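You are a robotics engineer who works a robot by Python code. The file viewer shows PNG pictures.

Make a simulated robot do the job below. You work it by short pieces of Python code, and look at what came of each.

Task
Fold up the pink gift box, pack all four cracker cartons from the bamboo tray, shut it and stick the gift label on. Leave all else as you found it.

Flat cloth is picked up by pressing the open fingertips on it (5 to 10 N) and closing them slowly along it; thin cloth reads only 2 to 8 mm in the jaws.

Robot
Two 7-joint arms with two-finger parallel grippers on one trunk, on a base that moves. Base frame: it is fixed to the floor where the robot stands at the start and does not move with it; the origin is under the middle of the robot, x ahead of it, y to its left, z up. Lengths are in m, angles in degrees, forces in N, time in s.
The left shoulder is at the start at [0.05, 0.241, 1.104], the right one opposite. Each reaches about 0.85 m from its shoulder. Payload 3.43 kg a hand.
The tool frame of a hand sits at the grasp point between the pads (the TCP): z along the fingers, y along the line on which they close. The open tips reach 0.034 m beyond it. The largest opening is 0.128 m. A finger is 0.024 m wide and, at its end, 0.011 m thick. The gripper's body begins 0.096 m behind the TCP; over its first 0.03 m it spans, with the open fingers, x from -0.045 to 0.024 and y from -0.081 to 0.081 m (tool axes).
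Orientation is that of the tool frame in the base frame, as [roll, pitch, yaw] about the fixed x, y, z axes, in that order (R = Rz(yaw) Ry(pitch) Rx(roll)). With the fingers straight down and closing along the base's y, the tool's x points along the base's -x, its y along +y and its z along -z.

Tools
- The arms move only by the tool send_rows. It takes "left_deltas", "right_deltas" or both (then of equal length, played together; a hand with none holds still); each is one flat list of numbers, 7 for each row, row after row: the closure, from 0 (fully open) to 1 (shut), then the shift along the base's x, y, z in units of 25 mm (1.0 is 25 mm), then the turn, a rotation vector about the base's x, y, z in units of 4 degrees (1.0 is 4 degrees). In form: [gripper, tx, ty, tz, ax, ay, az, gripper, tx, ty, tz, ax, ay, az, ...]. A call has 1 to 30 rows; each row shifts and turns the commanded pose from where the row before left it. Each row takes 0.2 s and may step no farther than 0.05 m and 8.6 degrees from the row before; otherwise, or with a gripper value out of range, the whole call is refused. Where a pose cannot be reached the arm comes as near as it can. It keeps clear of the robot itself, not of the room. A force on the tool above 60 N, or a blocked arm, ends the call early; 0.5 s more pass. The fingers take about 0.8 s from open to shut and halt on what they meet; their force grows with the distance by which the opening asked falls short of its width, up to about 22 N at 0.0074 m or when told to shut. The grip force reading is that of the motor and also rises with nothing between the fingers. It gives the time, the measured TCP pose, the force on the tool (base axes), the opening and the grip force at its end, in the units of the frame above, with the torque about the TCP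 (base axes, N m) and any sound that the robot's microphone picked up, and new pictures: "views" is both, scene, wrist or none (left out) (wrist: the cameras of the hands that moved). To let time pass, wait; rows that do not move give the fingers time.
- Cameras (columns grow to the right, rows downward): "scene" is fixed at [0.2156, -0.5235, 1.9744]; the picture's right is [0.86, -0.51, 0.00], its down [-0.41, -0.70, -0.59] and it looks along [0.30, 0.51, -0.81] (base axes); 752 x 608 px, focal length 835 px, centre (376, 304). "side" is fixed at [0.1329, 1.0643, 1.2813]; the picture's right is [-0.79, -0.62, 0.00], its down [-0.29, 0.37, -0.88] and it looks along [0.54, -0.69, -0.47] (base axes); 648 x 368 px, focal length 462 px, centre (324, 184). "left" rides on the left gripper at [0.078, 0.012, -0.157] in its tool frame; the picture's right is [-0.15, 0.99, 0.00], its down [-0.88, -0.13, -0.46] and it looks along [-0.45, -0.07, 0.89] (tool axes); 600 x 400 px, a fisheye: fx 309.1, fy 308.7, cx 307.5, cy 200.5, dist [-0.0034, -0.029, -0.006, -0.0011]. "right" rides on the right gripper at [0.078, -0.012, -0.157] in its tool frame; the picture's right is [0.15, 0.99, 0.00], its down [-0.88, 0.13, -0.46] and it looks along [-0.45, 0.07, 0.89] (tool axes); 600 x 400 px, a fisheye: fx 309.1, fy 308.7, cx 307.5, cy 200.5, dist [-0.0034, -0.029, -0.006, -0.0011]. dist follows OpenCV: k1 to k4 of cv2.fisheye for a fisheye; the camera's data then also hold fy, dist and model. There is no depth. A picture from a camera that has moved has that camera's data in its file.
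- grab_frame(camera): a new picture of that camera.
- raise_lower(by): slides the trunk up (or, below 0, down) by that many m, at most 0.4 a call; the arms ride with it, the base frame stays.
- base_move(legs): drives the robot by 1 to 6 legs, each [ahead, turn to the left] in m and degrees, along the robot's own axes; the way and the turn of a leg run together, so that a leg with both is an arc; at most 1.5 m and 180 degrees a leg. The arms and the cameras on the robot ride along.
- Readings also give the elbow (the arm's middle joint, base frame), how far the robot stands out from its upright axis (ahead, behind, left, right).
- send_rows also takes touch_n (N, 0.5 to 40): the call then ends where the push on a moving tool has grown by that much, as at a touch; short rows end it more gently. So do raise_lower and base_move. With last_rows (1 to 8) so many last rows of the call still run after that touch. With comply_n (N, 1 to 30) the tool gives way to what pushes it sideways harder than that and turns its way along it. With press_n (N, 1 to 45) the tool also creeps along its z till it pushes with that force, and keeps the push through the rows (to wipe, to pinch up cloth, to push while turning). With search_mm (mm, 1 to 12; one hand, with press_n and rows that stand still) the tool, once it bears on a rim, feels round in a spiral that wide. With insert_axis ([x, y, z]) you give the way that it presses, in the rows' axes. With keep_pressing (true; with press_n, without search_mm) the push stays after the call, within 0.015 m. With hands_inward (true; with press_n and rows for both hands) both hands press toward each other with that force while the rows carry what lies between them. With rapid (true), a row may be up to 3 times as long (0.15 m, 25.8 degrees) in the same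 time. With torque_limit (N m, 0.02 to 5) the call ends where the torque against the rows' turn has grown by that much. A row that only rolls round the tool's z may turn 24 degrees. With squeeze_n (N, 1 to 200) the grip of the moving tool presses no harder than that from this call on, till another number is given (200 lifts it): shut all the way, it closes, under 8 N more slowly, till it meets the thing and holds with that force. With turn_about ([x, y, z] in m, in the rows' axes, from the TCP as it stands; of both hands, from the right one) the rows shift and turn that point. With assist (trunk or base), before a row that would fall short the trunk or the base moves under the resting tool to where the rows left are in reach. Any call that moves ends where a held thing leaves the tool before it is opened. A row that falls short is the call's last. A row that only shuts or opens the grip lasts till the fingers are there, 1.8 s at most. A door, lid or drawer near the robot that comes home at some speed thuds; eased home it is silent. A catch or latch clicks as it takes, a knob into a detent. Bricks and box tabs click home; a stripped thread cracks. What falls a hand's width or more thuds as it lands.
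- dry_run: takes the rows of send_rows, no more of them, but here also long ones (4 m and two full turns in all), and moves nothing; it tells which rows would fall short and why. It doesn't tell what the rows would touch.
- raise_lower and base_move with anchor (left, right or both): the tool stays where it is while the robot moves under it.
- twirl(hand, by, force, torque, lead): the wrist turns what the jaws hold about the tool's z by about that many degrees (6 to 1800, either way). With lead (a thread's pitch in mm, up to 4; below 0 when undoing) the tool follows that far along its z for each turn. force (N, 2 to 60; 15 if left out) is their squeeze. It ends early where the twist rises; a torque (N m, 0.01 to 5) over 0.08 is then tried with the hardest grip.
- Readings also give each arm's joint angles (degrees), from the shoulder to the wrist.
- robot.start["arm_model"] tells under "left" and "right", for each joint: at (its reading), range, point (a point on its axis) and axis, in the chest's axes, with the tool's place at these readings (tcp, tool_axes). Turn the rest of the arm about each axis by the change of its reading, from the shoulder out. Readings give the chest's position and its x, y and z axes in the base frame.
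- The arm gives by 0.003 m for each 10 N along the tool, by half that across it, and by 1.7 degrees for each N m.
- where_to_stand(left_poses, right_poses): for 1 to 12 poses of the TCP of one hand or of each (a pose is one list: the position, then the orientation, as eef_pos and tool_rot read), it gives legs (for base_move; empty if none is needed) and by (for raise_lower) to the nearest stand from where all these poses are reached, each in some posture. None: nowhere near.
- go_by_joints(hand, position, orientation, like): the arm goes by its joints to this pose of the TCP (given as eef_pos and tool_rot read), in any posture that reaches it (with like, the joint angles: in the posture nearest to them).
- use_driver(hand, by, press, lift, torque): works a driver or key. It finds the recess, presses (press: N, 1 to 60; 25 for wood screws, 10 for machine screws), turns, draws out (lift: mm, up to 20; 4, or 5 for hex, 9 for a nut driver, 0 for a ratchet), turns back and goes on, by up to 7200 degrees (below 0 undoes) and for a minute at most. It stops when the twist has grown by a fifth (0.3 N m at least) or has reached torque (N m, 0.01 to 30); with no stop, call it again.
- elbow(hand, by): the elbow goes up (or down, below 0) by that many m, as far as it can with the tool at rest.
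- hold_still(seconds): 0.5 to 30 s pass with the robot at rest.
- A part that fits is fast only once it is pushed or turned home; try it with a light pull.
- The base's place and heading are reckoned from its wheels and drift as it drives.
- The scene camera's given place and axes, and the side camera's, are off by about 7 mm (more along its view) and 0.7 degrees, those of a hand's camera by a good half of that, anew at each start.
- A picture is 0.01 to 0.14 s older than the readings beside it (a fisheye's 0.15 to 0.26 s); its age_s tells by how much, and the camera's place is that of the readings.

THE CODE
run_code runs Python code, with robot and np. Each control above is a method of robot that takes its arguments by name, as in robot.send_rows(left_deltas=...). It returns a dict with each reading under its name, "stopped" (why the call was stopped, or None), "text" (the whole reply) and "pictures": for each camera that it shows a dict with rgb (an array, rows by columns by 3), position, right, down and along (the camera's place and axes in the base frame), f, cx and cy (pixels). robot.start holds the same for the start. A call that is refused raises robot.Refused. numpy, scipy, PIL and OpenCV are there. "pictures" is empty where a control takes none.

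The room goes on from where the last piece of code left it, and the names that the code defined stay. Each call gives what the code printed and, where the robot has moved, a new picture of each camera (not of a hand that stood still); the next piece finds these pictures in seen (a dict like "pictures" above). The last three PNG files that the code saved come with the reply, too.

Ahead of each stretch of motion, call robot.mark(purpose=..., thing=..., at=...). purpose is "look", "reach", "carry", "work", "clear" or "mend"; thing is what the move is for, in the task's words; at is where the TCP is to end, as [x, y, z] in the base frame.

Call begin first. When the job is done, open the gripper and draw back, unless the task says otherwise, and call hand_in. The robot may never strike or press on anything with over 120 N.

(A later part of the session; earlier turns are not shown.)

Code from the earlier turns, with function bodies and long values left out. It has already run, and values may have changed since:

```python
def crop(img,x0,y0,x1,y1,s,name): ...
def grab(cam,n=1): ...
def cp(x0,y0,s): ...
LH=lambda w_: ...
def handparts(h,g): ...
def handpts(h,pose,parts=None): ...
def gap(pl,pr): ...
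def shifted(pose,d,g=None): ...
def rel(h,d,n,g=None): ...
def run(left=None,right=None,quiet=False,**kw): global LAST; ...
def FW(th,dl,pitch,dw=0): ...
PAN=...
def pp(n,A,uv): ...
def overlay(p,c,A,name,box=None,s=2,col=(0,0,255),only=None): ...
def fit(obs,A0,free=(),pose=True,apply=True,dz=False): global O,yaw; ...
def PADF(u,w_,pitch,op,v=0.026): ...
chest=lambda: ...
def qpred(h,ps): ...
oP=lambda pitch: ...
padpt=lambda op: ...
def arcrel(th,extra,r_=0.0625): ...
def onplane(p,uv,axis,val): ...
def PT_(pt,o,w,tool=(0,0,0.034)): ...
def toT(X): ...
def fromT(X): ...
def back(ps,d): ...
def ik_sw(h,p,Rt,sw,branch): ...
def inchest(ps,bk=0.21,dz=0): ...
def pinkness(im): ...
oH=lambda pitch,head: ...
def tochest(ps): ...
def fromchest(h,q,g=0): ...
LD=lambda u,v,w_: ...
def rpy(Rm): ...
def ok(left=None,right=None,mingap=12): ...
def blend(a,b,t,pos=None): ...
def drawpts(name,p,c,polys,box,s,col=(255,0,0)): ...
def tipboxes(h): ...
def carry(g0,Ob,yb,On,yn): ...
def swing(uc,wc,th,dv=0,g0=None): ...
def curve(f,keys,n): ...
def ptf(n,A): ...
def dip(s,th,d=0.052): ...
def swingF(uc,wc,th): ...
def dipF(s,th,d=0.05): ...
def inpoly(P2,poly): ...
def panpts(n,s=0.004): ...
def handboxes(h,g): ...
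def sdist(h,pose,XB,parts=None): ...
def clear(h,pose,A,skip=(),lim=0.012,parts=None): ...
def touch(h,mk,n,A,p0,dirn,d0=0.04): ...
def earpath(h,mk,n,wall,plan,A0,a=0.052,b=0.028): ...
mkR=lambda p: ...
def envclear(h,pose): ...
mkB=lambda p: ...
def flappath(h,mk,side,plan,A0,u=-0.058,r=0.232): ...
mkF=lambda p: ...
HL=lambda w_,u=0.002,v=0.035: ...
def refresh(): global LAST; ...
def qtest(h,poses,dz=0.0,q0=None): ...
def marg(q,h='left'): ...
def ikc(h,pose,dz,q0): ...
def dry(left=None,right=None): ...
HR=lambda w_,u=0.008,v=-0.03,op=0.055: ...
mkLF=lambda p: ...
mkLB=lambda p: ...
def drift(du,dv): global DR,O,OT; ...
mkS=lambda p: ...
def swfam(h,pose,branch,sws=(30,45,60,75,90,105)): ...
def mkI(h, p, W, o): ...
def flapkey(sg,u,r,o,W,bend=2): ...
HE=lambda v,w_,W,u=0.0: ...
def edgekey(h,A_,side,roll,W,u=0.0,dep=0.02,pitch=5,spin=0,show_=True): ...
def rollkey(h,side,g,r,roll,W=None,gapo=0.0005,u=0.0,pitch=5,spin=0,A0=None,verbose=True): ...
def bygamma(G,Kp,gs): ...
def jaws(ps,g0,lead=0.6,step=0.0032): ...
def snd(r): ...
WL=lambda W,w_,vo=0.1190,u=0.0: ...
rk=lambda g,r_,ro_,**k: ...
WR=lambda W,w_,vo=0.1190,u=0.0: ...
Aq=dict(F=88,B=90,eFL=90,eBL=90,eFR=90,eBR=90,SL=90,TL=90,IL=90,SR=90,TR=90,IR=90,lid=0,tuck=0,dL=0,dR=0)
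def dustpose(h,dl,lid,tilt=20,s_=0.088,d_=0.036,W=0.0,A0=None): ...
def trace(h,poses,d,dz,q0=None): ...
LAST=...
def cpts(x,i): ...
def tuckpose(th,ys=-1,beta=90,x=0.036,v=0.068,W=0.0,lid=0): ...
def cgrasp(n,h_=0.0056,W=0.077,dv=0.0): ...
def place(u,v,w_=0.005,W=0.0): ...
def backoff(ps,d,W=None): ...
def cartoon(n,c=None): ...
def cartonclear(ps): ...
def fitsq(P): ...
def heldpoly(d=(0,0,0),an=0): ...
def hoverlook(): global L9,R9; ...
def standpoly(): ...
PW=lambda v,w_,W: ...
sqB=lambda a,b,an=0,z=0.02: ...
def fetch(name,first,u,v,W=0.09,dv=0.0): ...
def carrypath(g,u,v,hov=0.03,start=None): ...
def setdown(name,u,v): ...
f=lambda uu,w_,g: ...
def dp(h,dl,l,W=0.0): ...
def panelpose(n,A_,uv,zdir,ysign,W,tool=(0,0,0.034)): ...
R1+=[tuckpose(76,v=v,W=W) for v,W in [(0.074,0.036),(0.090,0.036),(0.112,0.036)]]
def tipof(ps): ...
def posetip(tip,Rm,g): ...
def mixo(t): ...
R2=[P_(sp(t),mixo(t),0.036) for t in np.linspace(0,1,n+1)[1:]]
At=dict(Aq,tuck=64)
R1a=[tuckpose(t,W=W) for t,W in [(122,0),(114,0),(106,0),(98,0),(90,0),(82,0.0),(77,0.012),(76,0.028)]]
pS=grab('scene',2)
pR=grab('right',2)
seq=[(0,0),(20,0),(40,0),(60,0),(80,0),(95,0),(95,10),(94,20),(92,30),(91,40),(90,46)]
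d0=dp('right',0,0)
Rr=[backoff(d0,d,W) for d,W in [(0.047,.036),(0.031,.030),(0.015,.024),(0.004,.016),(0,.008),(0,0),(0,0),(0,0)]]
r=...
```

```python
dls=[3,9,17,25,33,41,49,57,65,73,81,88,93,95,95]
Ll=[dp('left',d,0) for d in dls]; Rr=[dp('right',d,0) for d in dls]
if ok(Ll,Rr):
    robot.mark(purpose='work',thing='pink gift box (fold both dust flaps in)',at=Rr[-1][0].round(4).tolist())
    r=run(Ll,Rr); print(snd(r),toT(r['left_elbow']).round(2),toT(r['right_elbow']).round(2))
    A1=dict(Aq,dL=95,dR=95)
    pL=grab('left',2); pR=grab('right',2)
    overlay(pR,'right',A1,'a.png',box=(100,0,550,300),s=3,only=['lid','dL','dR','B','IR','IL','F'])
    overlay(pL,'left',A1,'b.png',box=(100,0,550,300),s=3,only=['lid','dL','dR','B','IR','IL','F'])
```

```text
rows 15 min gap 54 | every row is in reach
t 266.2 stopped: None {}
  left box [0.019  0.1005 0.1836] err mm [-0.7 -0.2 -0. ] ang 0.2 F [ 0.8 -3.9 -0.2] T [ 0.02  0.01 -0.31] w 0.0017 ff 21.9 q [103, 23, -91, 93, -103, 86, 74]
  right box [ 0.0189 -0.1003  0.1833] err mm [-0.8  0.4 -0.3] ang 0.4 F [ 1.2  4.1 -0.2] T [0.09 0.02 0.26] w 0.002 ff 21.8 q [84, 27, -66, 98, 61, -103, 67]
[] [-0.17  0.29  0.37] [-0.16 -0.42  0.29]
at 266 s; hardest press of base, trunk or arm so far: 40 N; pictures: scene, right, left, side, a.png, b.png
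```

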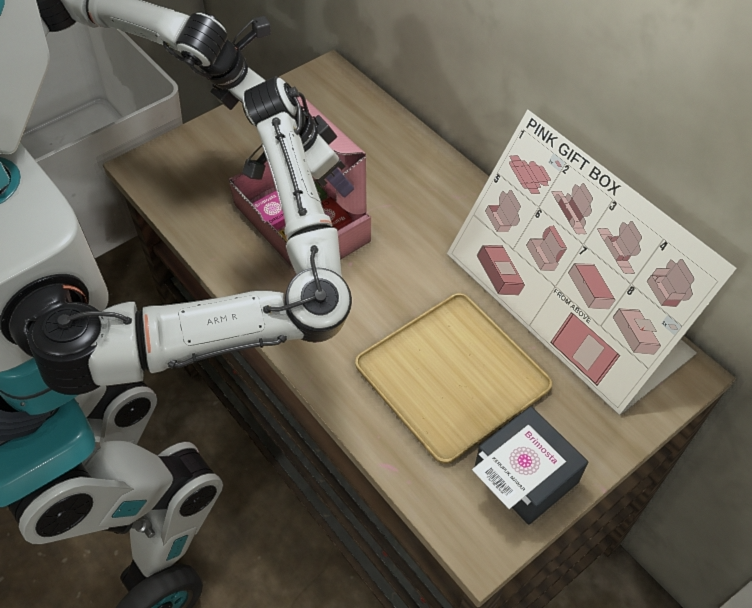

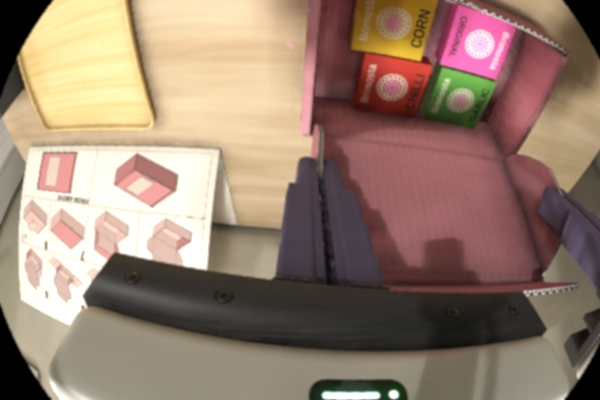

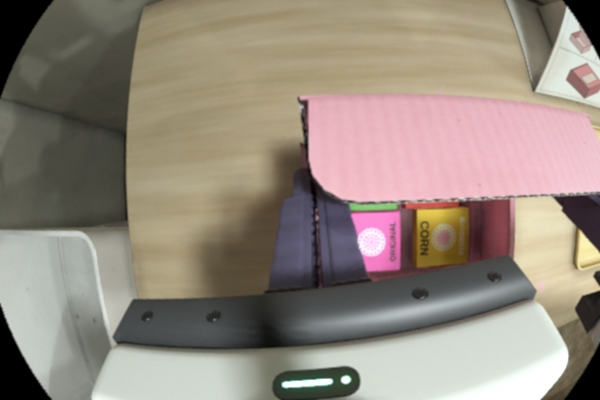

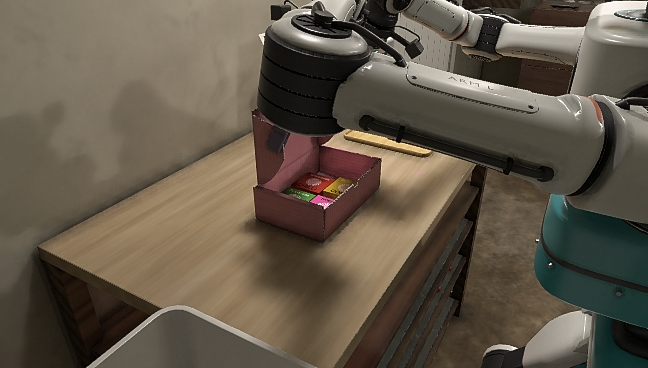

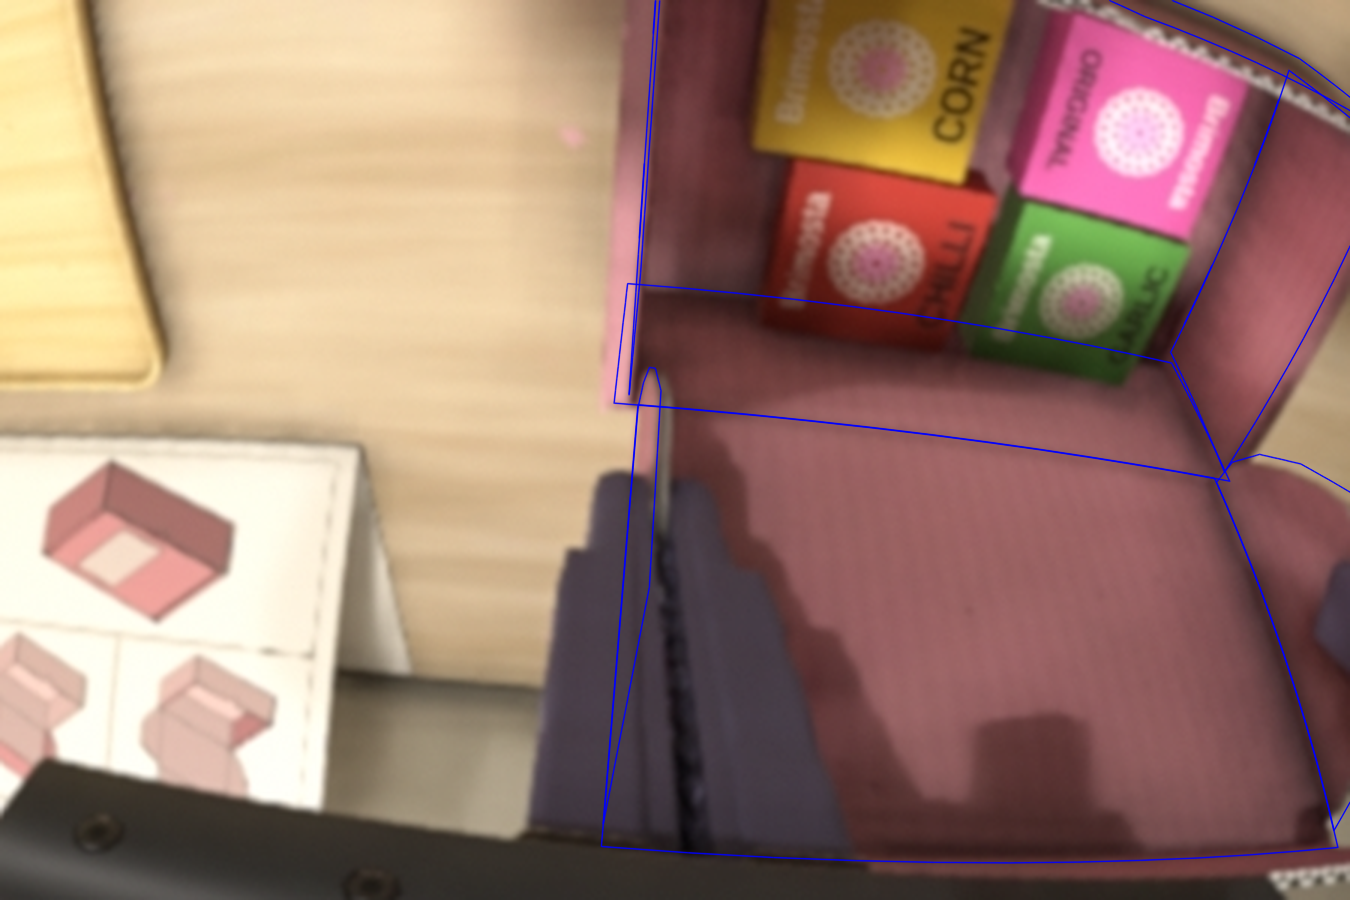

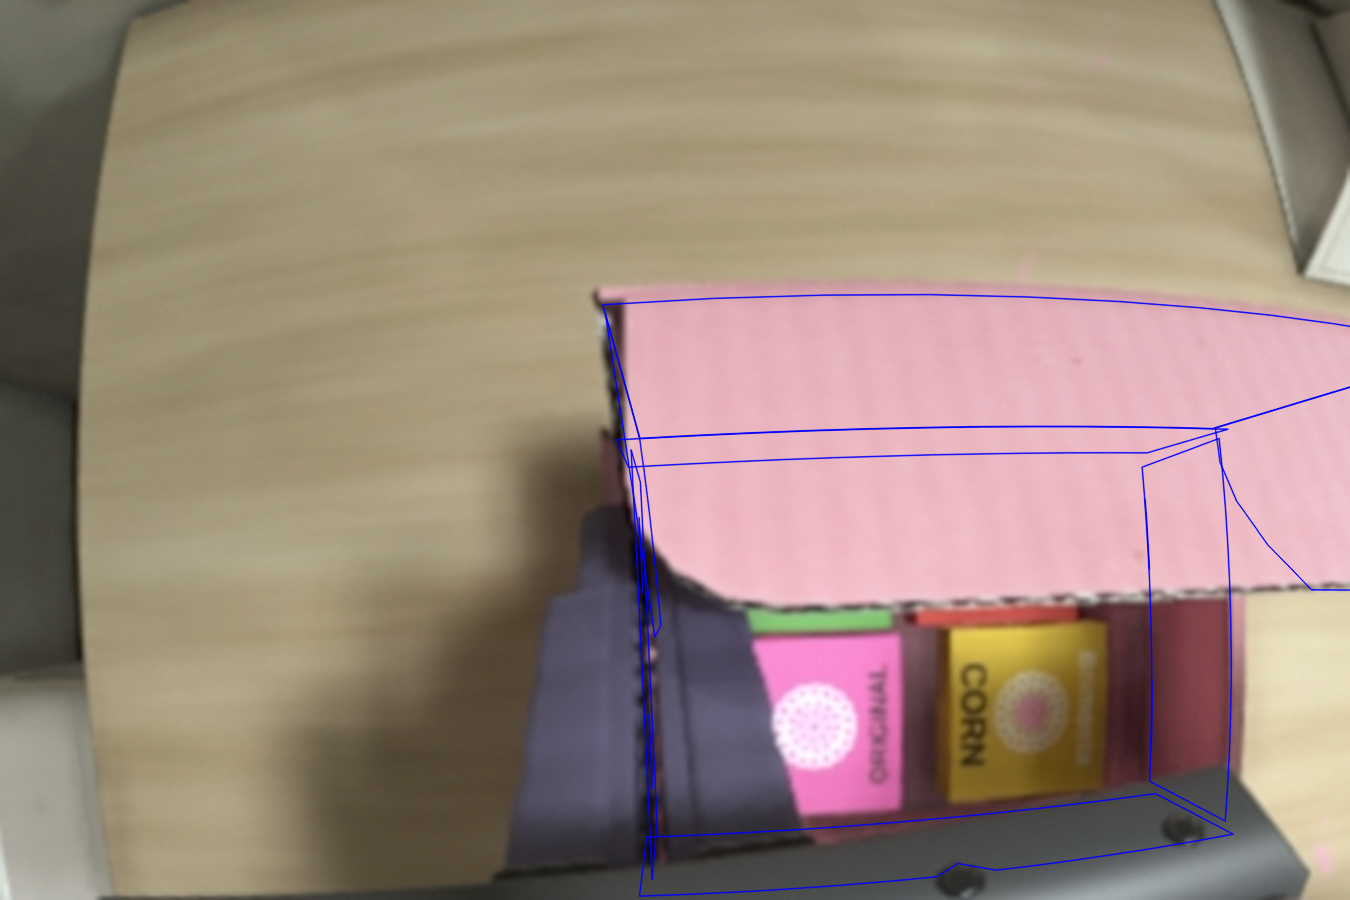

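```python
seq=[(95,2),(95,7),(95,14),(95,21),(94.5,28),(94,35),(93.5,41),(93,46),(92,49),(91,50)]
for dl,l in seq[-4:]:
    A_=dict(Aq,dL=dl,dR=dl,lid=l)
    print(dl,l,clear('left',dp('left',dl,l),A_,skip=('dL',),lim=0.02),clear('right',dp('right',dl,l),A_,skip=('dR',),lim=0.02),tipof(dp('left',dl,l)).round(3))
Ll=[dp('left',*s) for s in seq]; Rr=[dp('right',*s) for s in seq]
ext=lambda h:[backoff(dp(h,*seq[-1]),d) for d in (0.02,0.04,0.06,0.08)]
print('left'); trace('left',Ll+ext('left'),0,0)
print('right'); trace('right',Rr+ext('right'),0,0)
ok(Ll,Rr); ok(Ll+ext('left'),Rr+ext('right'))
for h in ('left','right'):
    X=toT(handpts(h,ext(h)[-1])); print(h,X.min(0).round(3),X.max(0).round(3))
    X=toT(handpts(h,dp(h,*seq[-1]))); print(h,X.min(0).round(3),X.max(0).round(3))
```

```text
93.5 41 {'tuck': (10, 'f+r')} {'tuck': (10, 'f+r')} [-0.011  0.103  0.106]
93 46 {'tuck': (10, 'f+r'), 'SL': (19, 'f-'), 'TL': (16, 'f-'), 'IL': (19, 'f-')} {'tuck': (10, 'f+r'), 'SR': (19, 'f-'), 'TR': (16, 'f-'), 'IR': (19, 'f-')} [-0.014  0.103  0.098]
92 49 {'tuck': (11, 'f+r'), 'SL': (14, 'f-'), 'TL': (12, 'f-'), 'IL': (14, 'f-')} {'tuck': (11, 'f+r'), 'SR': (14, 'f-'), 'TR': (12, 'f-'), 'IR': (14, 'f-')} [-0.016  0.104  0.094]
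91 50 {'tuck': (11, 'f+r'), 'eFL': (19, 'f-'), 'SL': (13, 'f-'), 'TL': (10, 'f-'), 'IL': (13, 'f-')} {'tuck': (11, 'f+r'), 'eFR': (19, 'f-'), 'SR': (13, 'f-'), 'TR': (10, 'f-'), 'IR': (13, 'f-')} [-0.016  0.105  0.092]
left
    [110, 23, -101, 96, -99, 79, 78] err 0.0 marg 36 elbow [-0.22  0.37  0.41]
    [110, 25, -102, 103, -106, 78, 85] err 0.0 marg 37 elbow [-0.22  0.37  0.4 ]
    [110, 26, -104, 112, -116, 78, 95] err 0.0 marg 32 elbow [-0.22  0.38  0.4 ]
    [110, 26, -108, 119, -126, 79, 105] err 0.0 marg 25 elbow [-0.22  0.38  0.4 ]
    [110, 24, -115, 124, -137, 82, 116] err 0.0 marg 20 elbow [-0.22  0.37  0.4 ]
    [111, 19, -122, 128, -147, 86, 127] err 0.0 marg 16 elbow [-0.21  0.35  0.4 ]
    [111, 13, -130, 129, -154, 90, 137] err 0.0 marg 10 elbow [-0.2   0.32  0.4 ]
    [110, 7, -136, 129, -159, 95, 144] err 0.0 marg 5 elbow [-0.2   0.29  0.4 ]
    [109, 4, -140, 128, -161, 98, 148] err 0.0 marg 3 elbow [-0.19  0.27  0.4 ]
    [109, 3, -142, 128, -162, 99, 149] err 0.0 marg 2 elbow [-0.19  0.27  0.39]
    [110, 1, -141, 131, -160, 102, 151] err 0.0 marg 4 elbow [-0.19  0.26  0.4 ]
    [111, -1, -141, 135, -157, 105, 154] err 0.0 marg 6 elbow [-0.2   0.24  0.4 ]
    [112, -4, -140, 138, -154, 109, 157] err 0.0 marg 6 elbow [-0.2   0.23  0.41]
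    [113, -7, -139, 140, -150, 111, 161] err 0.0 marg 4 elbow [-0.2   0.21  0.41]
right
    [96, 31, -83, 101, 70, -91, 73] err 0.0 marg 24 elbow [-0.21 -0.36  0.34]
    [108, 33, -99, 108, 72, -80, 82] err 0.0 marg 35 elbow [-0.23 -0.37  0.39]
    [107, 35, -101, 117, 62, -80, 91] err 0.0 marg 27 elbow [-0.23 -0.38  0.38]
    [104, 36, -103, 124, 50, -83, 100] err 0.0 marg 20 elbow [-0.23 -0.39  0.37]
    [100, 36, -106, 129, 37, -87, 106] err 0.0 marg 15 elbow [-0.22 -0.39  0.35]
    [94, 36, -108, 133, 22, -92, 110] err 0.0 marg 11 elbow [-0.22 -0.38  0.32]
    [84, 36, -106, 134, 7, -97, 107] err 0.0 marg 10 elbow [-0.22 -0.39  0.27]
    [71, 38, -101, 133, -7, -98, 101] err 0.0 marg 11 elbow [-0.24 -0.39  0.22]
    [59, 39, -93, 133, -18, -96, 93] err 0.0 marg 11 elbow [-0.27 -0.4   0.18]
    [48, 40, -84, 133, -24, -92, 85] err 0.0 marg 11 elbow [-0.29 -0.4   0.14]
    [34, 37, -72, 136, -30, -90, 75] err 0.0 marg 8 elbow [-0.33 -0.39  0.1 ]
    [23, 34, -64, 139, -35, -88, 66] err 0.0 marg 5 elbow [-0.37 -0.38  0.06]
    [11, 28, -56, 143, -41, -84, 57] err 0.0 marg 1 elbow [-0.42 -0.36  0.03]
    [19, 32, -67, 143, -43, -93, 64] err 8.6 marg 1 elbow [-0.39 -0.37  0.05]
rows 10 min gap 54 | every row is in reach
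rows 14 min gap 54 | right hand would fall short: row 14 (row 14: joint 4 at its end (1 is at the shoulder); short by 0.008 m and 0.0 degrees; the last pose is in reach with the trunk moved by 0.05 m; with assist the robot looks for a place from which the rows are in reach)
left [-0.372 -0.038  0.098] [-0.053  0.095  0.268]
left [-0.295 -0.037  0.078] [0.025 0.096 0.248]
right [-0.372 -0.244  0.054] [-0.052 -0.111  0.236]
right [-0.295 -0.245  0.034] [ 0.025 -0.111  0.216]
at 266 s; hardest press of base, trunk or arm so far: 40 N; pictures: scene, side
```

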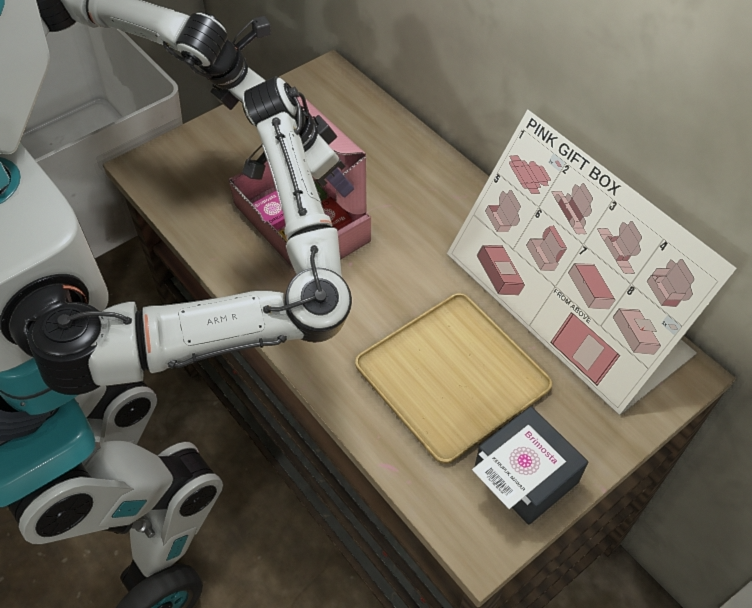

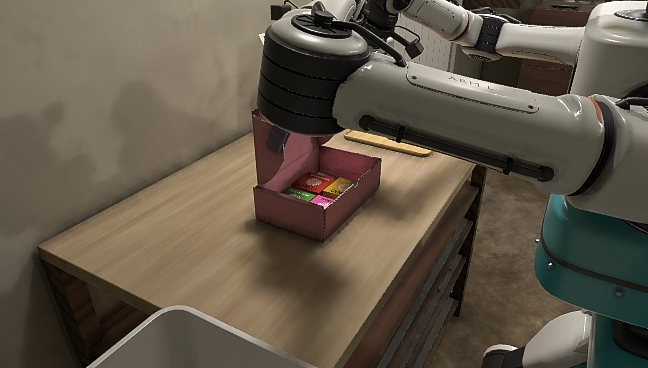

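```python
seq=[(95,2),(95,7),(95,13),(95,19),(94.5,25),(94,31),(93.5,36),(93,41),(92,44),(91,45),(91,45)]
Ll=[dp('left',*s) for s in seq]; Rr=[dp('right',*s) for s in seq]
if ok(Ll,Rr):
    robot.mark(purpose='work',thing='pink gift box (tip the lid so the dust flaps go inside)',at=Rr[-1][0].round(4).tolist())
    r=run(Ll,Rr); print(snd(r),toT(r['left_elbow']).round(2),toT(r['right_elbow']).round(2))
    A1=dict(Aq,dL=91,dR=91,lid=45)
    pL=grab('left',2); pR=grab('right',2); pD=grab('side',2)
    overlay(pR,'right',A1,'a.png',box=(100,0,550,300),s=3,only=['lid','dL','dR','IR','IL','F'])
    overlay(pD,'side',A1,'b.png',box=(200,80,440,260),s=5,only=['lid','dL','tuck','SL','F'])
```

```text
rows 11 min gap 54 | every row is in reach
t 268.7 stopped: None {}
  left box [-0.0459  0.1051  0.1112] err mm [0.2 0.5 0.3] ang 0.4 F [ 0.5 -2.8 -0.3] T [ 0.13 -0.03 -0.18] w 0.0017 ff 21.7 q [104, 16, -130, 130, -164, 96, 132]
  right box [-0.0453 -0.1024  0.1116] err mm [0.7 2.2 0.7] ang 0.2 F [1.1 2.6 2.8] T [-0.09  0.06  0.24] w 0.0022 ff 22.0 q [67, 39, -96, 134, -8, -97, 95]
[] [-0.15  0.26  0.37] [-0.21 -0.47  0.21]
at 269 s; hardest press of base, trunk or arm so far: 40 N; pictures: scene, right, left, side, a.png, b.png
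```

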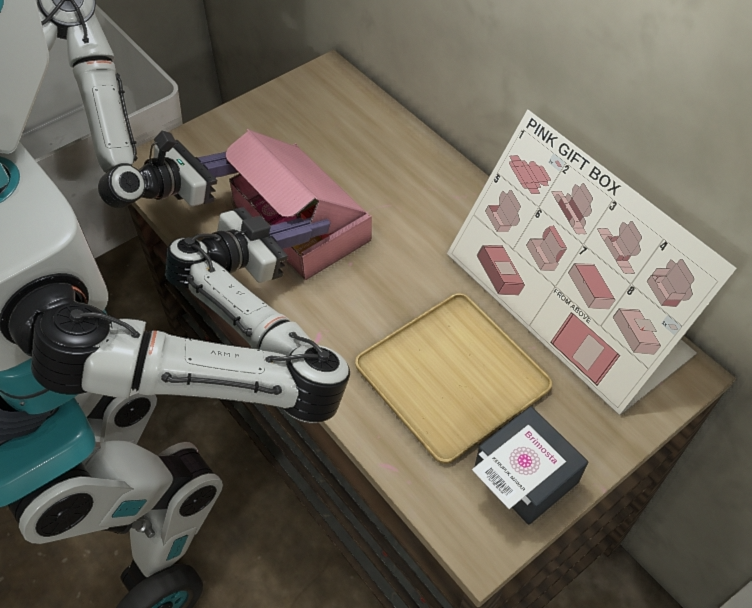

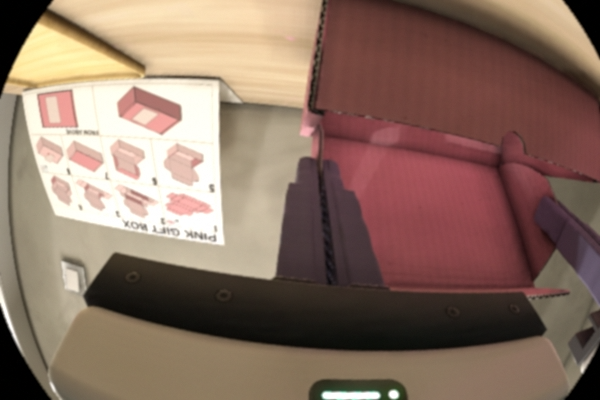

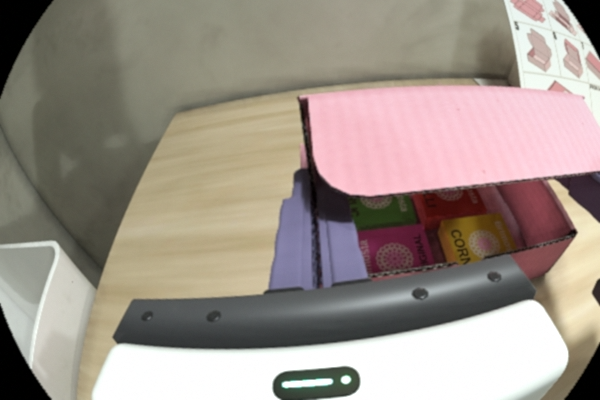

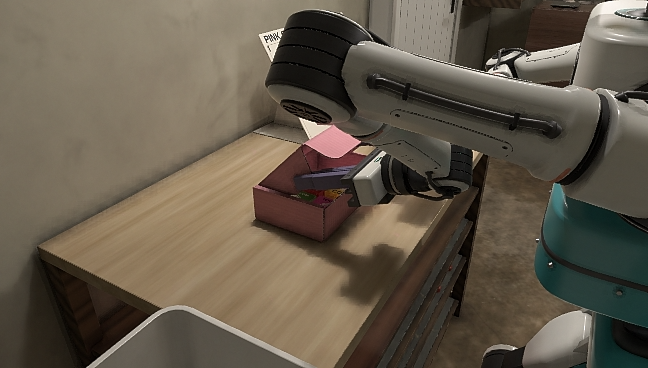

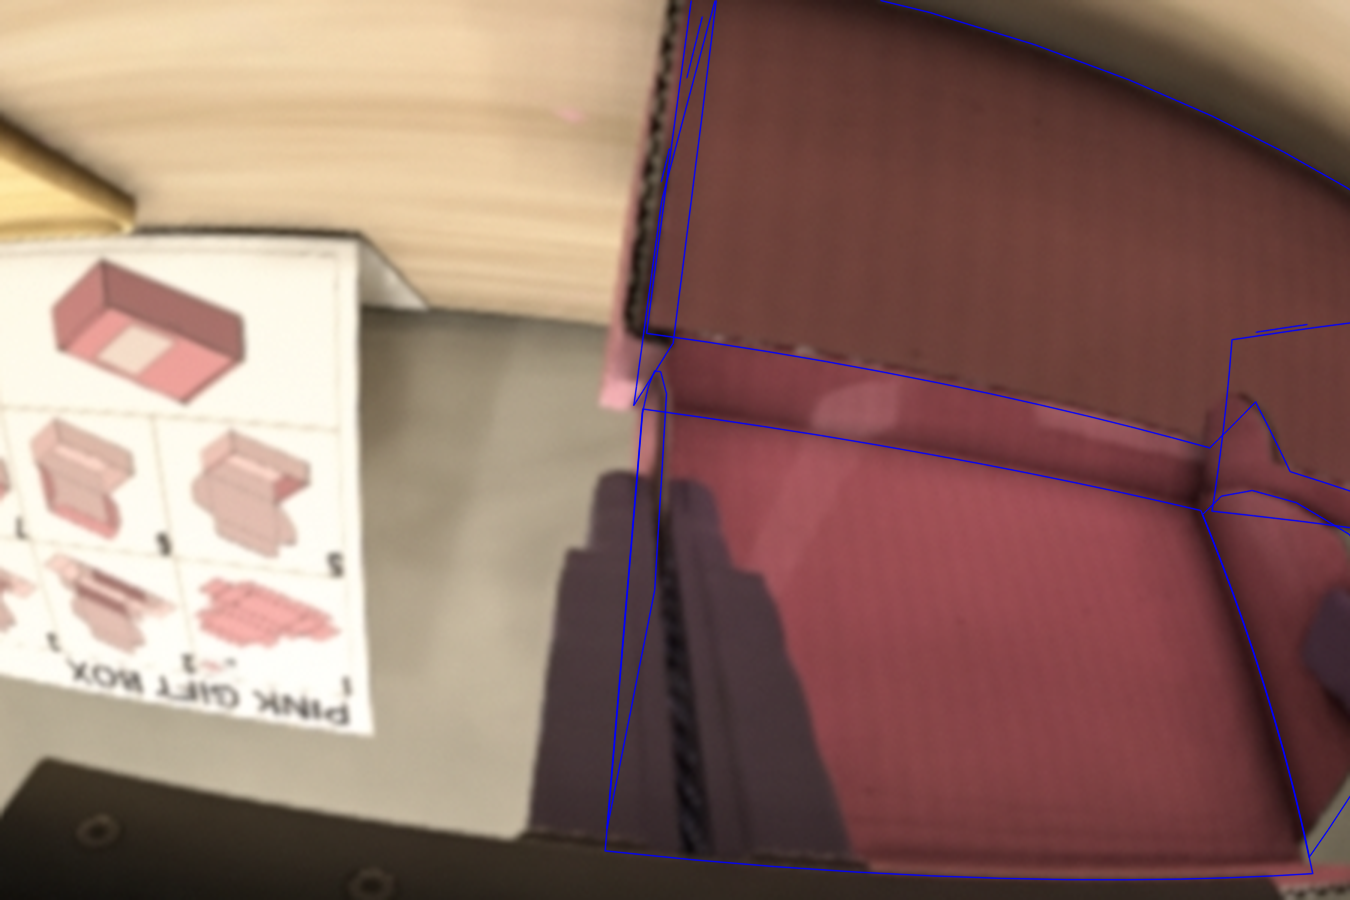

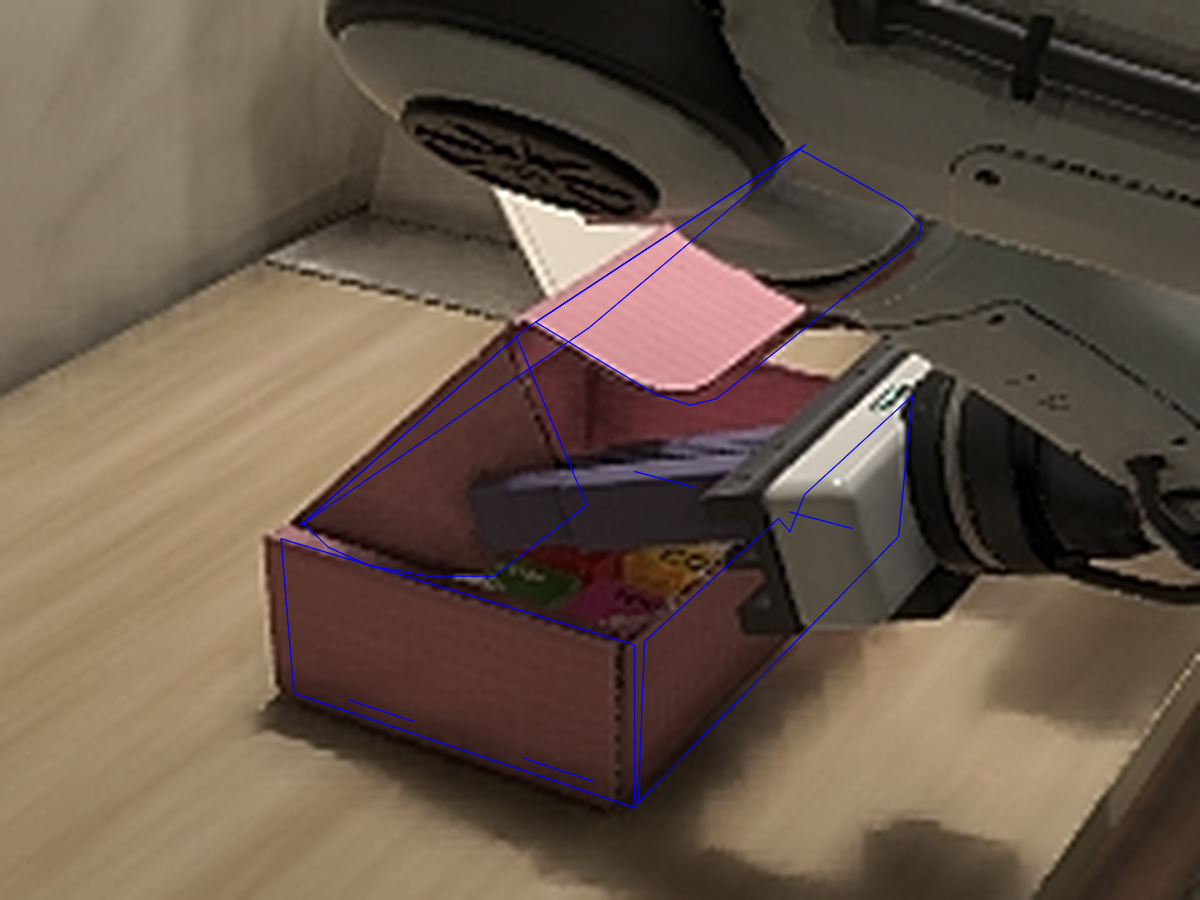

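```python
Ll=[dp('left',91,45,W) for W in (0.008,0.016,0.016)]; Rr=[dp('right',91,45,W) for W in (0.008,0.016,0.016)]
robot.mark(purpose='clear',thing='pink gift box (dust flaps)',at=Rr[-1][0].round(4).tolist())
r=run(Ll,Rr); print(snd(r),toT(r['left_elbow']).round(2),toT(r['right_elbow']).round(2))
pS=grab('scene',2); pL=grab('left',2); pR=grab('right',2); pD=grab('side',2)
A1=dict(Aq,dL=88,dR=88,lid=45)
overlay(pS,'scene',A1,'a.png',box=(200,90,400,290),s=5,only=['lid','tuck','dR','SR'])
overlay(pD,'side',A1,'b.png',box=(220,90,420,260),s=5,only=['lid','dL','tuck','SL'])
```

```text
t 270.5 stopped: None {}
  left box [-0.0464  0.1059  0.1104] err mm [-0.4  1.4 -0.5] ang 0.3 F [-0.4  0.3 -0.4] T [-0.01  0.03  0.02] w 0.0164 ff 0.0 q [104, 16, -130, 130, -164, 96, 132]
  right box [-0.0475 -0.1044  0.1101] err mm [-1.5  0.1 -0.8] ang 0.3 F [-0.7 -0.2  0.4] T [0. 0. 0.] w 0.0161 ff 0.1 q [67, 39, -96, 134, -8, -97, 95]
[] [-0.16  0.26  0.37] [-0.21 -0.48  0.2 ]
at 271 s; hardest press of base, trunk or arm so far: 40 N; pictures: scene, right, left, side, a.png, b.png
```

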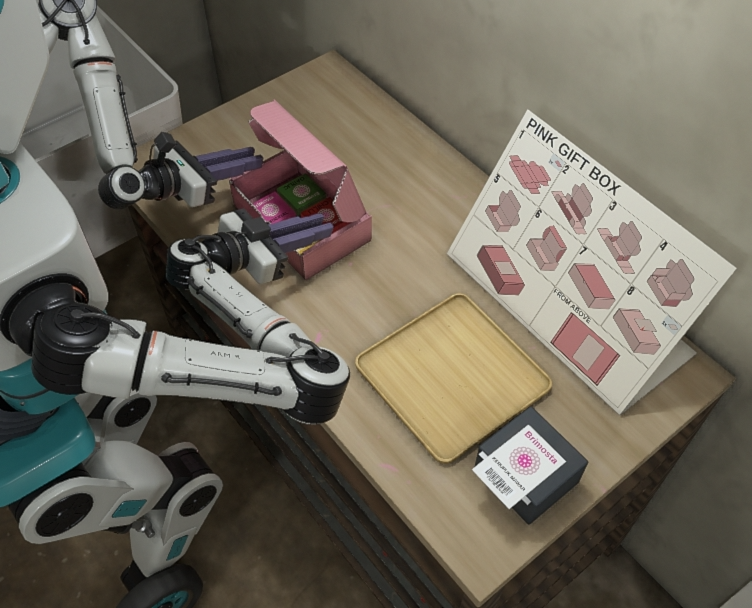

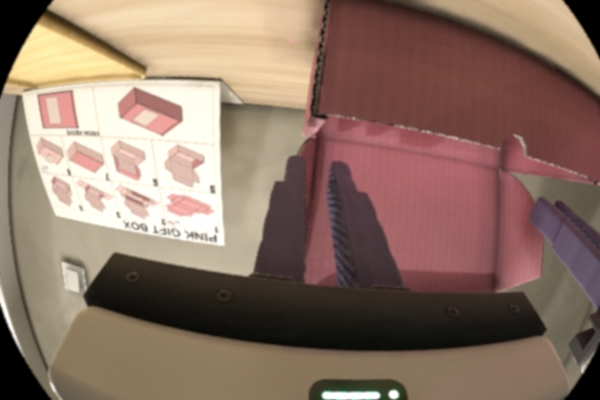

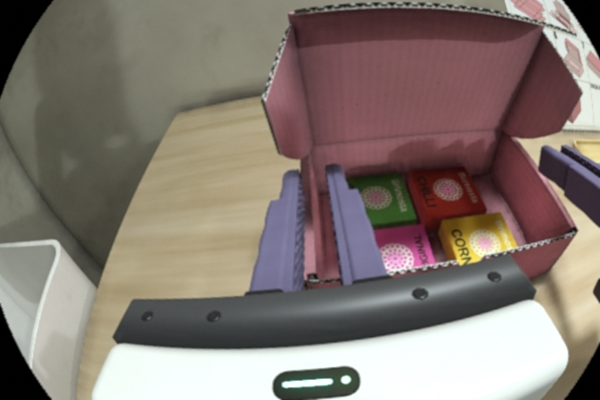

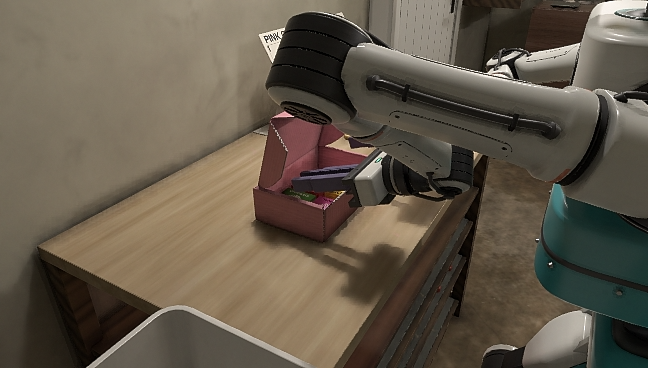

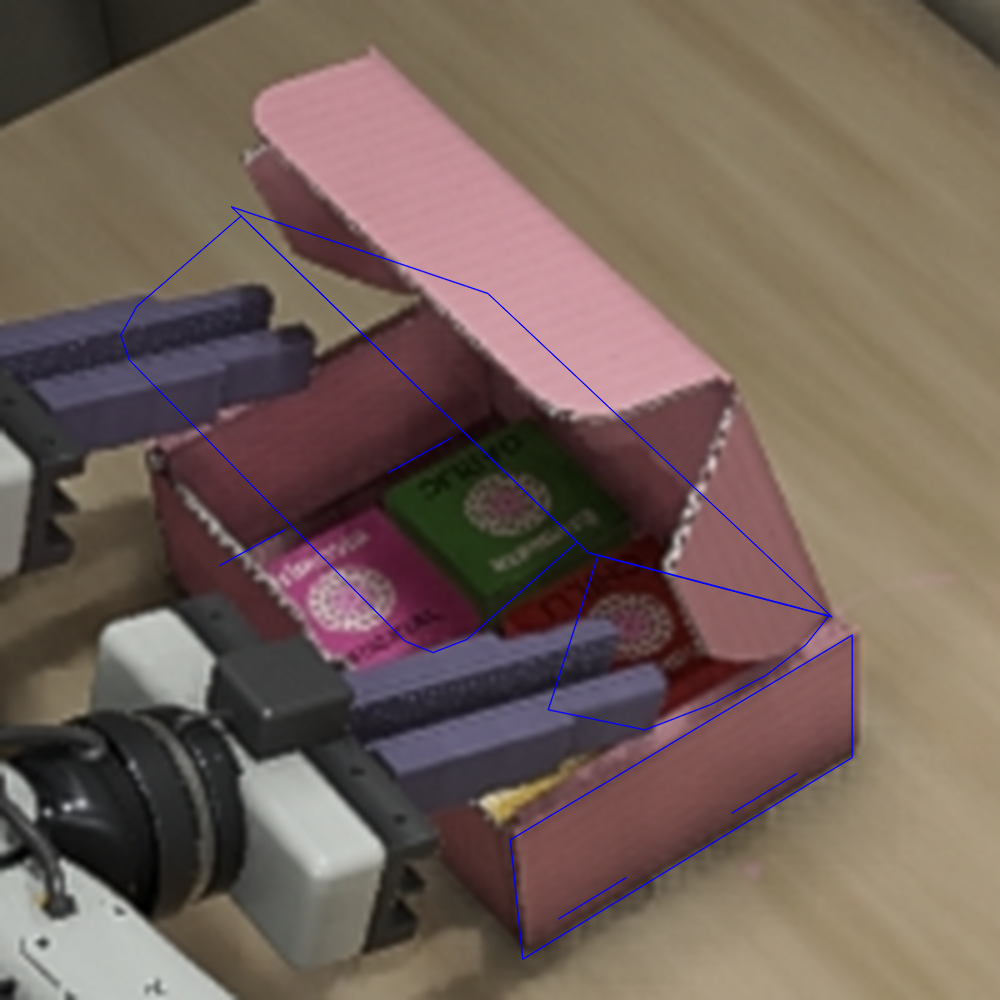

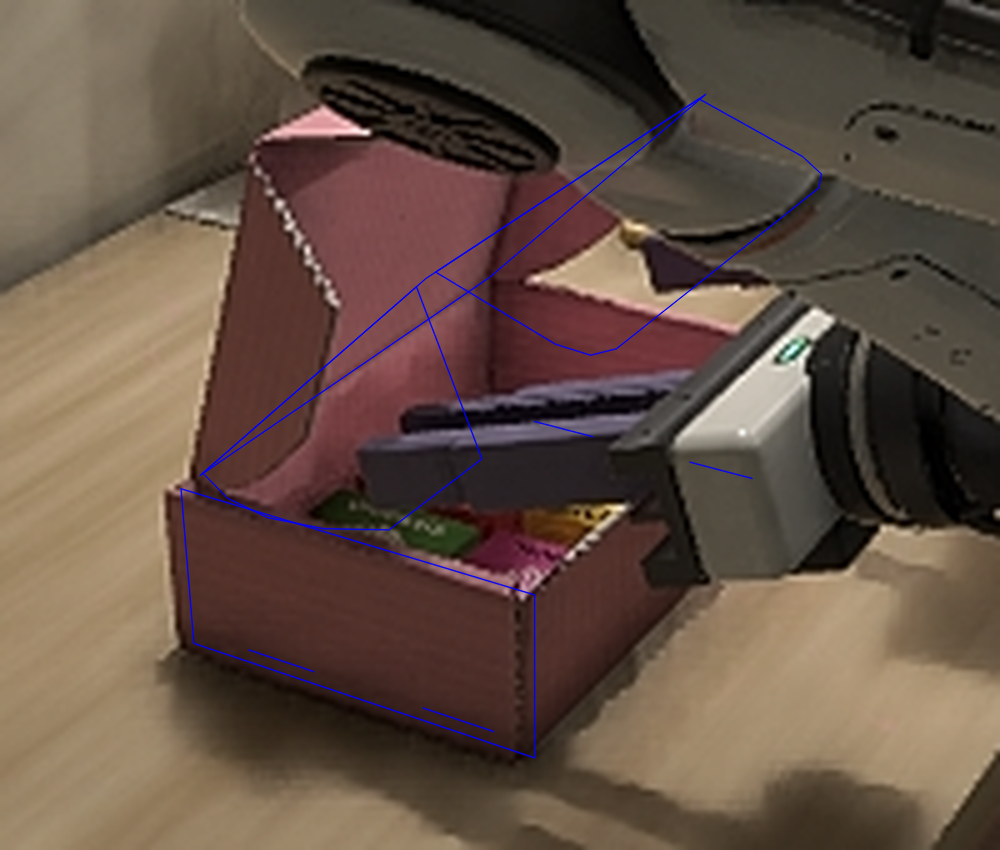

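```python
pL=grab('left',4); pS=grab('scene',4); pD=grab('side',4); pR=grab('right',4)
crop(pL['rgb'],240,0,600,240,4,'a.png')
crop(pS['rgb'],310,150,390,250,10,'b.png')
crop(pR['rgb'],270,90,570,300,4,'c.png')
```

```text
at 271 s; hardest press of base, trunk or arm so far: 40 N; pictures: a.png, b.png, c.png
```

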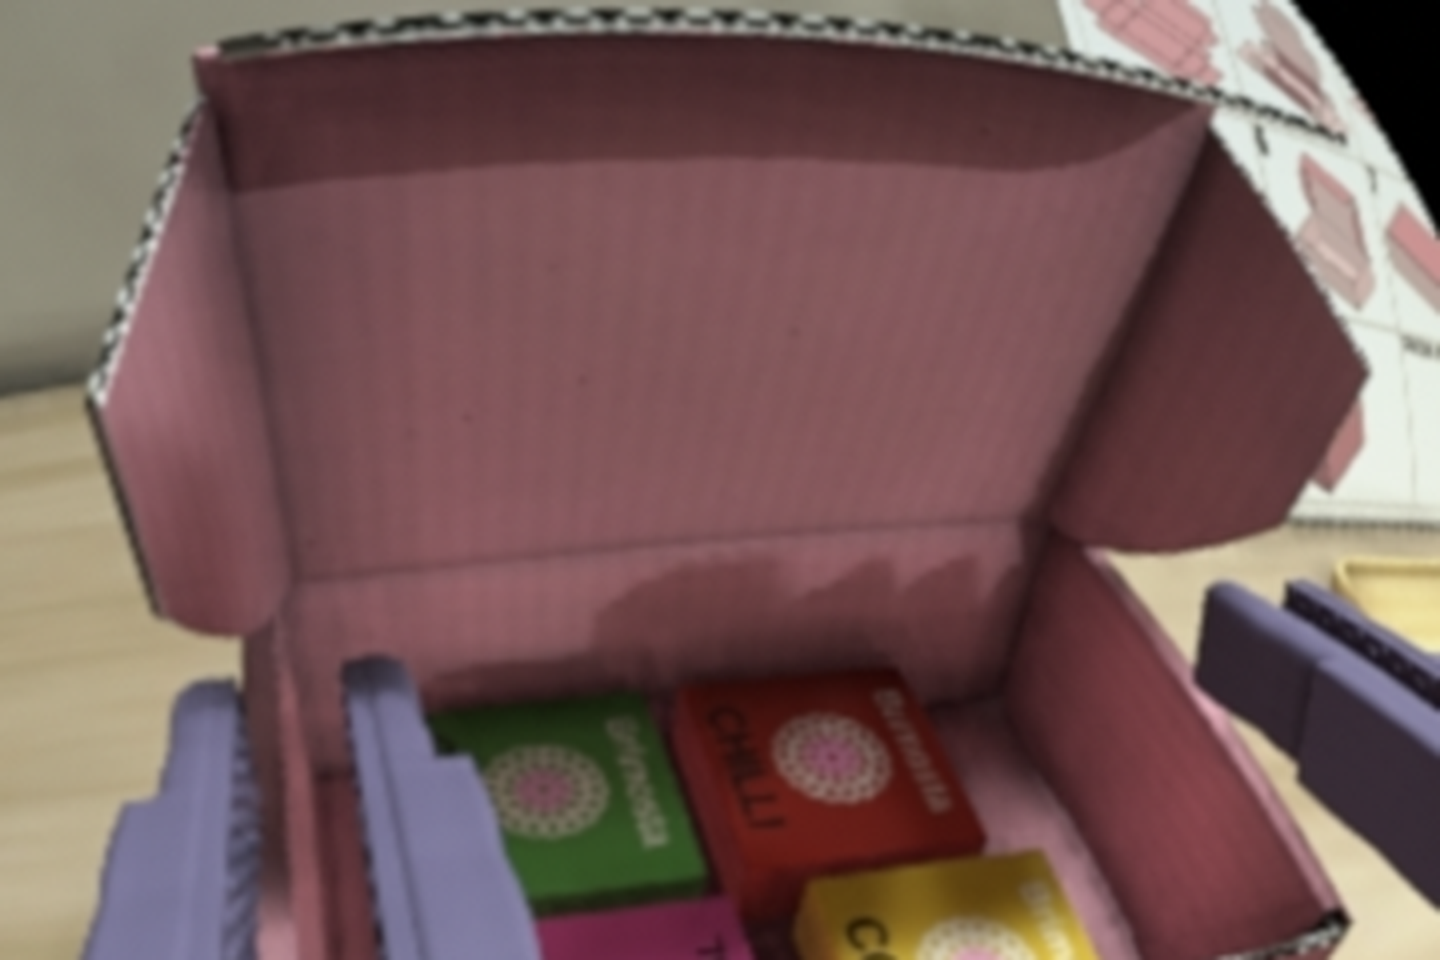

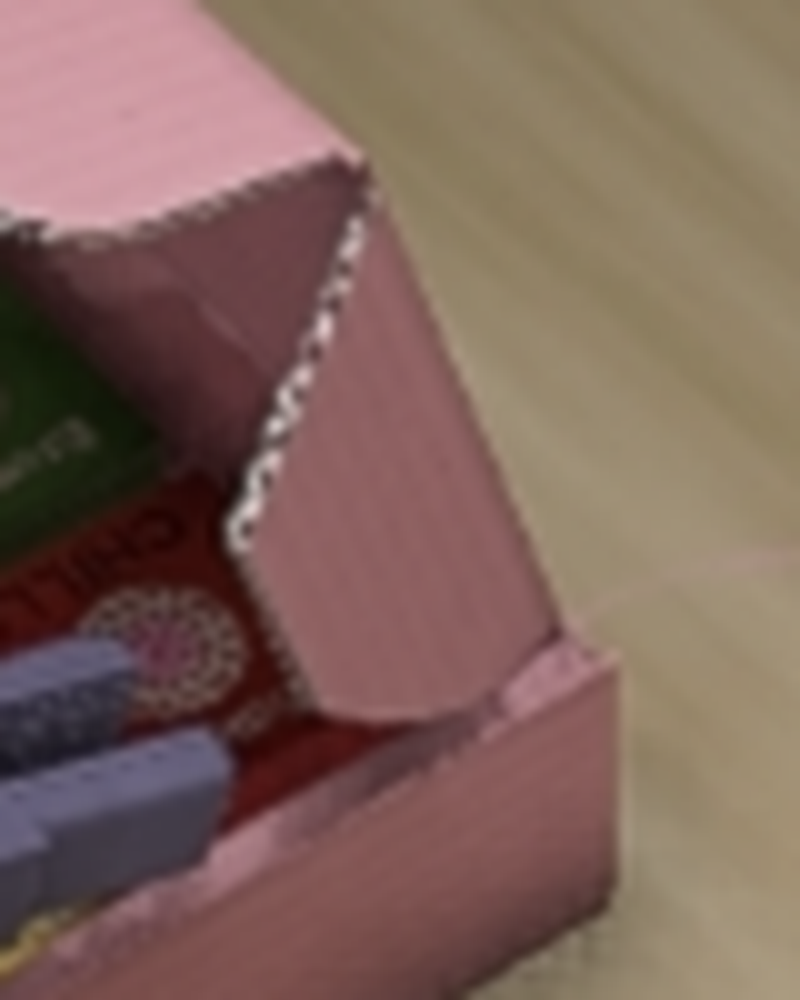

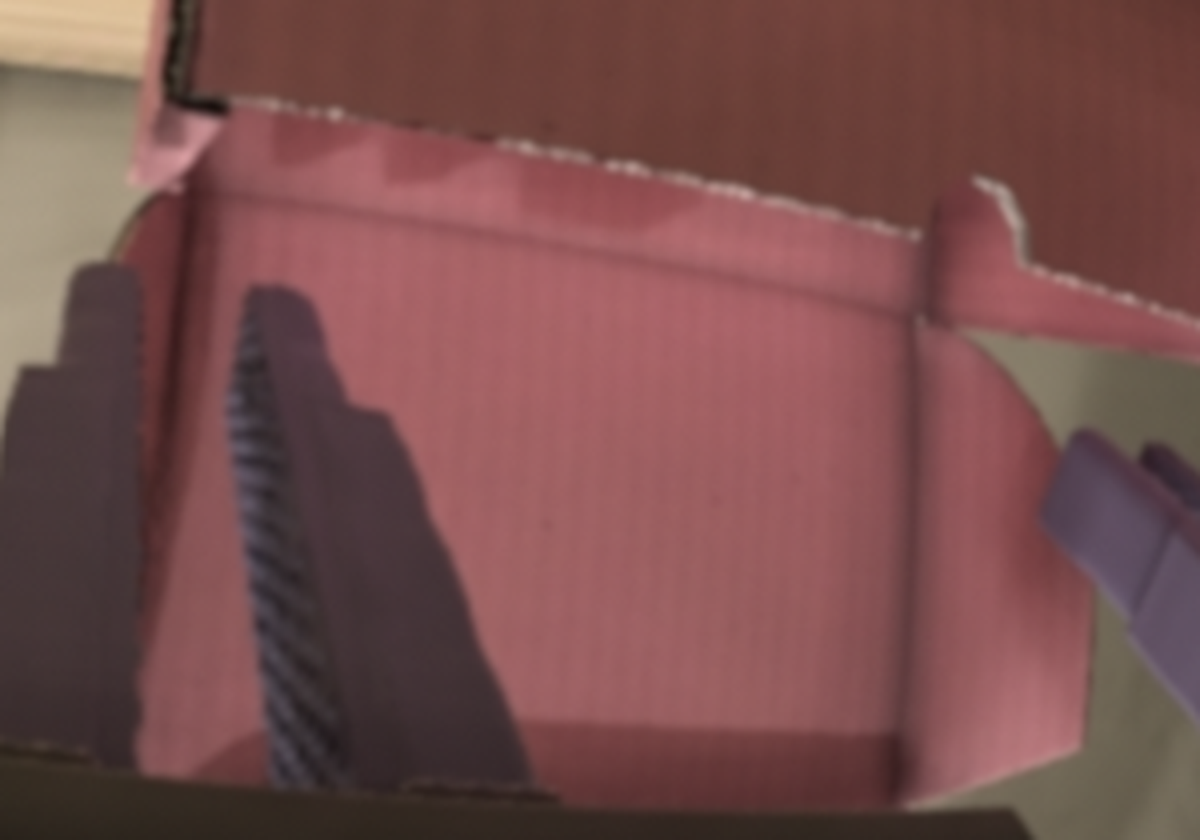

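```python
cL=cp(240,0,4); cS=cp(310,150,10); cR=cp(270,90,4); cD=cp(220,90,5); cS2=cp(200,90,5)
obs=[(pL,'left','dL',(0.259,0.1637),cL(96,398)),(pL,'left','dL',(0.204,0.1637),cL(160,612)),(pL,'left','dR',(0.259,-0.1637),cL(1368,374)),(pL,'left','dR',(0.204,-0.1637),cL(1287,520)),
     (pL,'left','lid',(0.2865,0.105),cL(200,55)),(pL,'left','lid',(0.2865,-0.105),cL(1215,100)),
     (pS,'scene','dR',(0.259,-0.1637),cS(238,545)),(pS,'scene','dR',(0.204,-0.1637),cS(310,710)),(pS,'scene','lid',(0.2865,-0.105),cS(362,162)),(pS,'scene','lid',(0.2865,0.105),cS2(372,50)),
     (pS,'scene','dL',(0.259,0.1637),cS2(245,160)),(pS,'scene','dL',(0.204,0.1637),cS2(294,250)),
     (pR,'right','dL',(0.259,0.1637),cR(1080,750)),(pD,'side','dL',(0.259,0.1637),cD(336,303)),(pD,'side','lid',(0.2865,0.105),cD(255,143)),
     (pS,'scene','tuck',(0.346,0.094),cS2(254,108)),(pS,'scene','tuck',(0.346,-0.094),cS2(590,419))]
A1=fit(obs,dict(Aq,lid=15,dL=72,dR=72),free=('lid','dL','dR','tuck'),apply=False)
overlay(pL,'left',A1,'a.png',box=(240,0,600,300),s=4,only=['lid','dL','dR','tuck','TL','TR','F'])
overlay(pS,'scene',A1,'b.png',box=(200,90,400,290),s=5,only=['lid','tuck','dR','dL','TR','TL','F'])
for n in ('dL','dR'): print(n,(pp(n,A1,PAN[n][3])*1000).round(1).tolist())
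print((pp('TL',A1,PAN['TL'][3])*1000).round(1).tolist()); print((pp('IL',A1,PAN['IL'][3])*1000).round(1).tolist())
```

```text
shift mm [ 3.4  2.3 -0. ] turn 0.1 {'lid': 16.2, 'dL': 67.9, 'dR': 68.9, 'tuck': 63.2} res [[0.0, -0.3], [0.7, 0.7], [0.9, -1.0], [-2.3, 2.0], [1.2, -1.8], [0.8, -0.6], [0.8, -0.9], [1.8, -0.4], [1.5, -0.2], [-0.4, -1.1], [-0.5, -0.9], [0.0, -0.5], [0.4, -0.4], [-0.4, 0.6], [0.1, -0.3], [-1.9, -0.1], [-3.5, -0.4]]
dL [[73.9, 105.0, 69.9], [61.7, 109.9, 69.0], [45.3, 115.5, 75.6], [25.4, 121.6, 90.7], [5.1, 127.1, 111.9], [-10.2, 127.1, 164.7], [35.9, 105.0, 201.0]]
dR [[73.9, -105.0, 69.9], [61.6, -109.7, 68.9], [45.1, -115.1, 75.6], [25.2, -120.8, 90.6], [4.8, -126.1, 111.8], [-10.6, -126.1, 164.6], [35.9, -105.0, 201.0]]
[[-71.0, 116.0, 67.5], [71.0, 116.0, 67.5], [71.0, 108.0, 67.5], [-71.0, 108.0, 67.5]]
[[-71.0, 108.0, 67.5], [71.0, 108.0, 67.5], [68.0, 108.0, 2.0], [-68.0, 108.0, 2.0]]
at 271 s; hardest press of base, trunk or arm so far: 40 N; pictures: a.png, b.png
```

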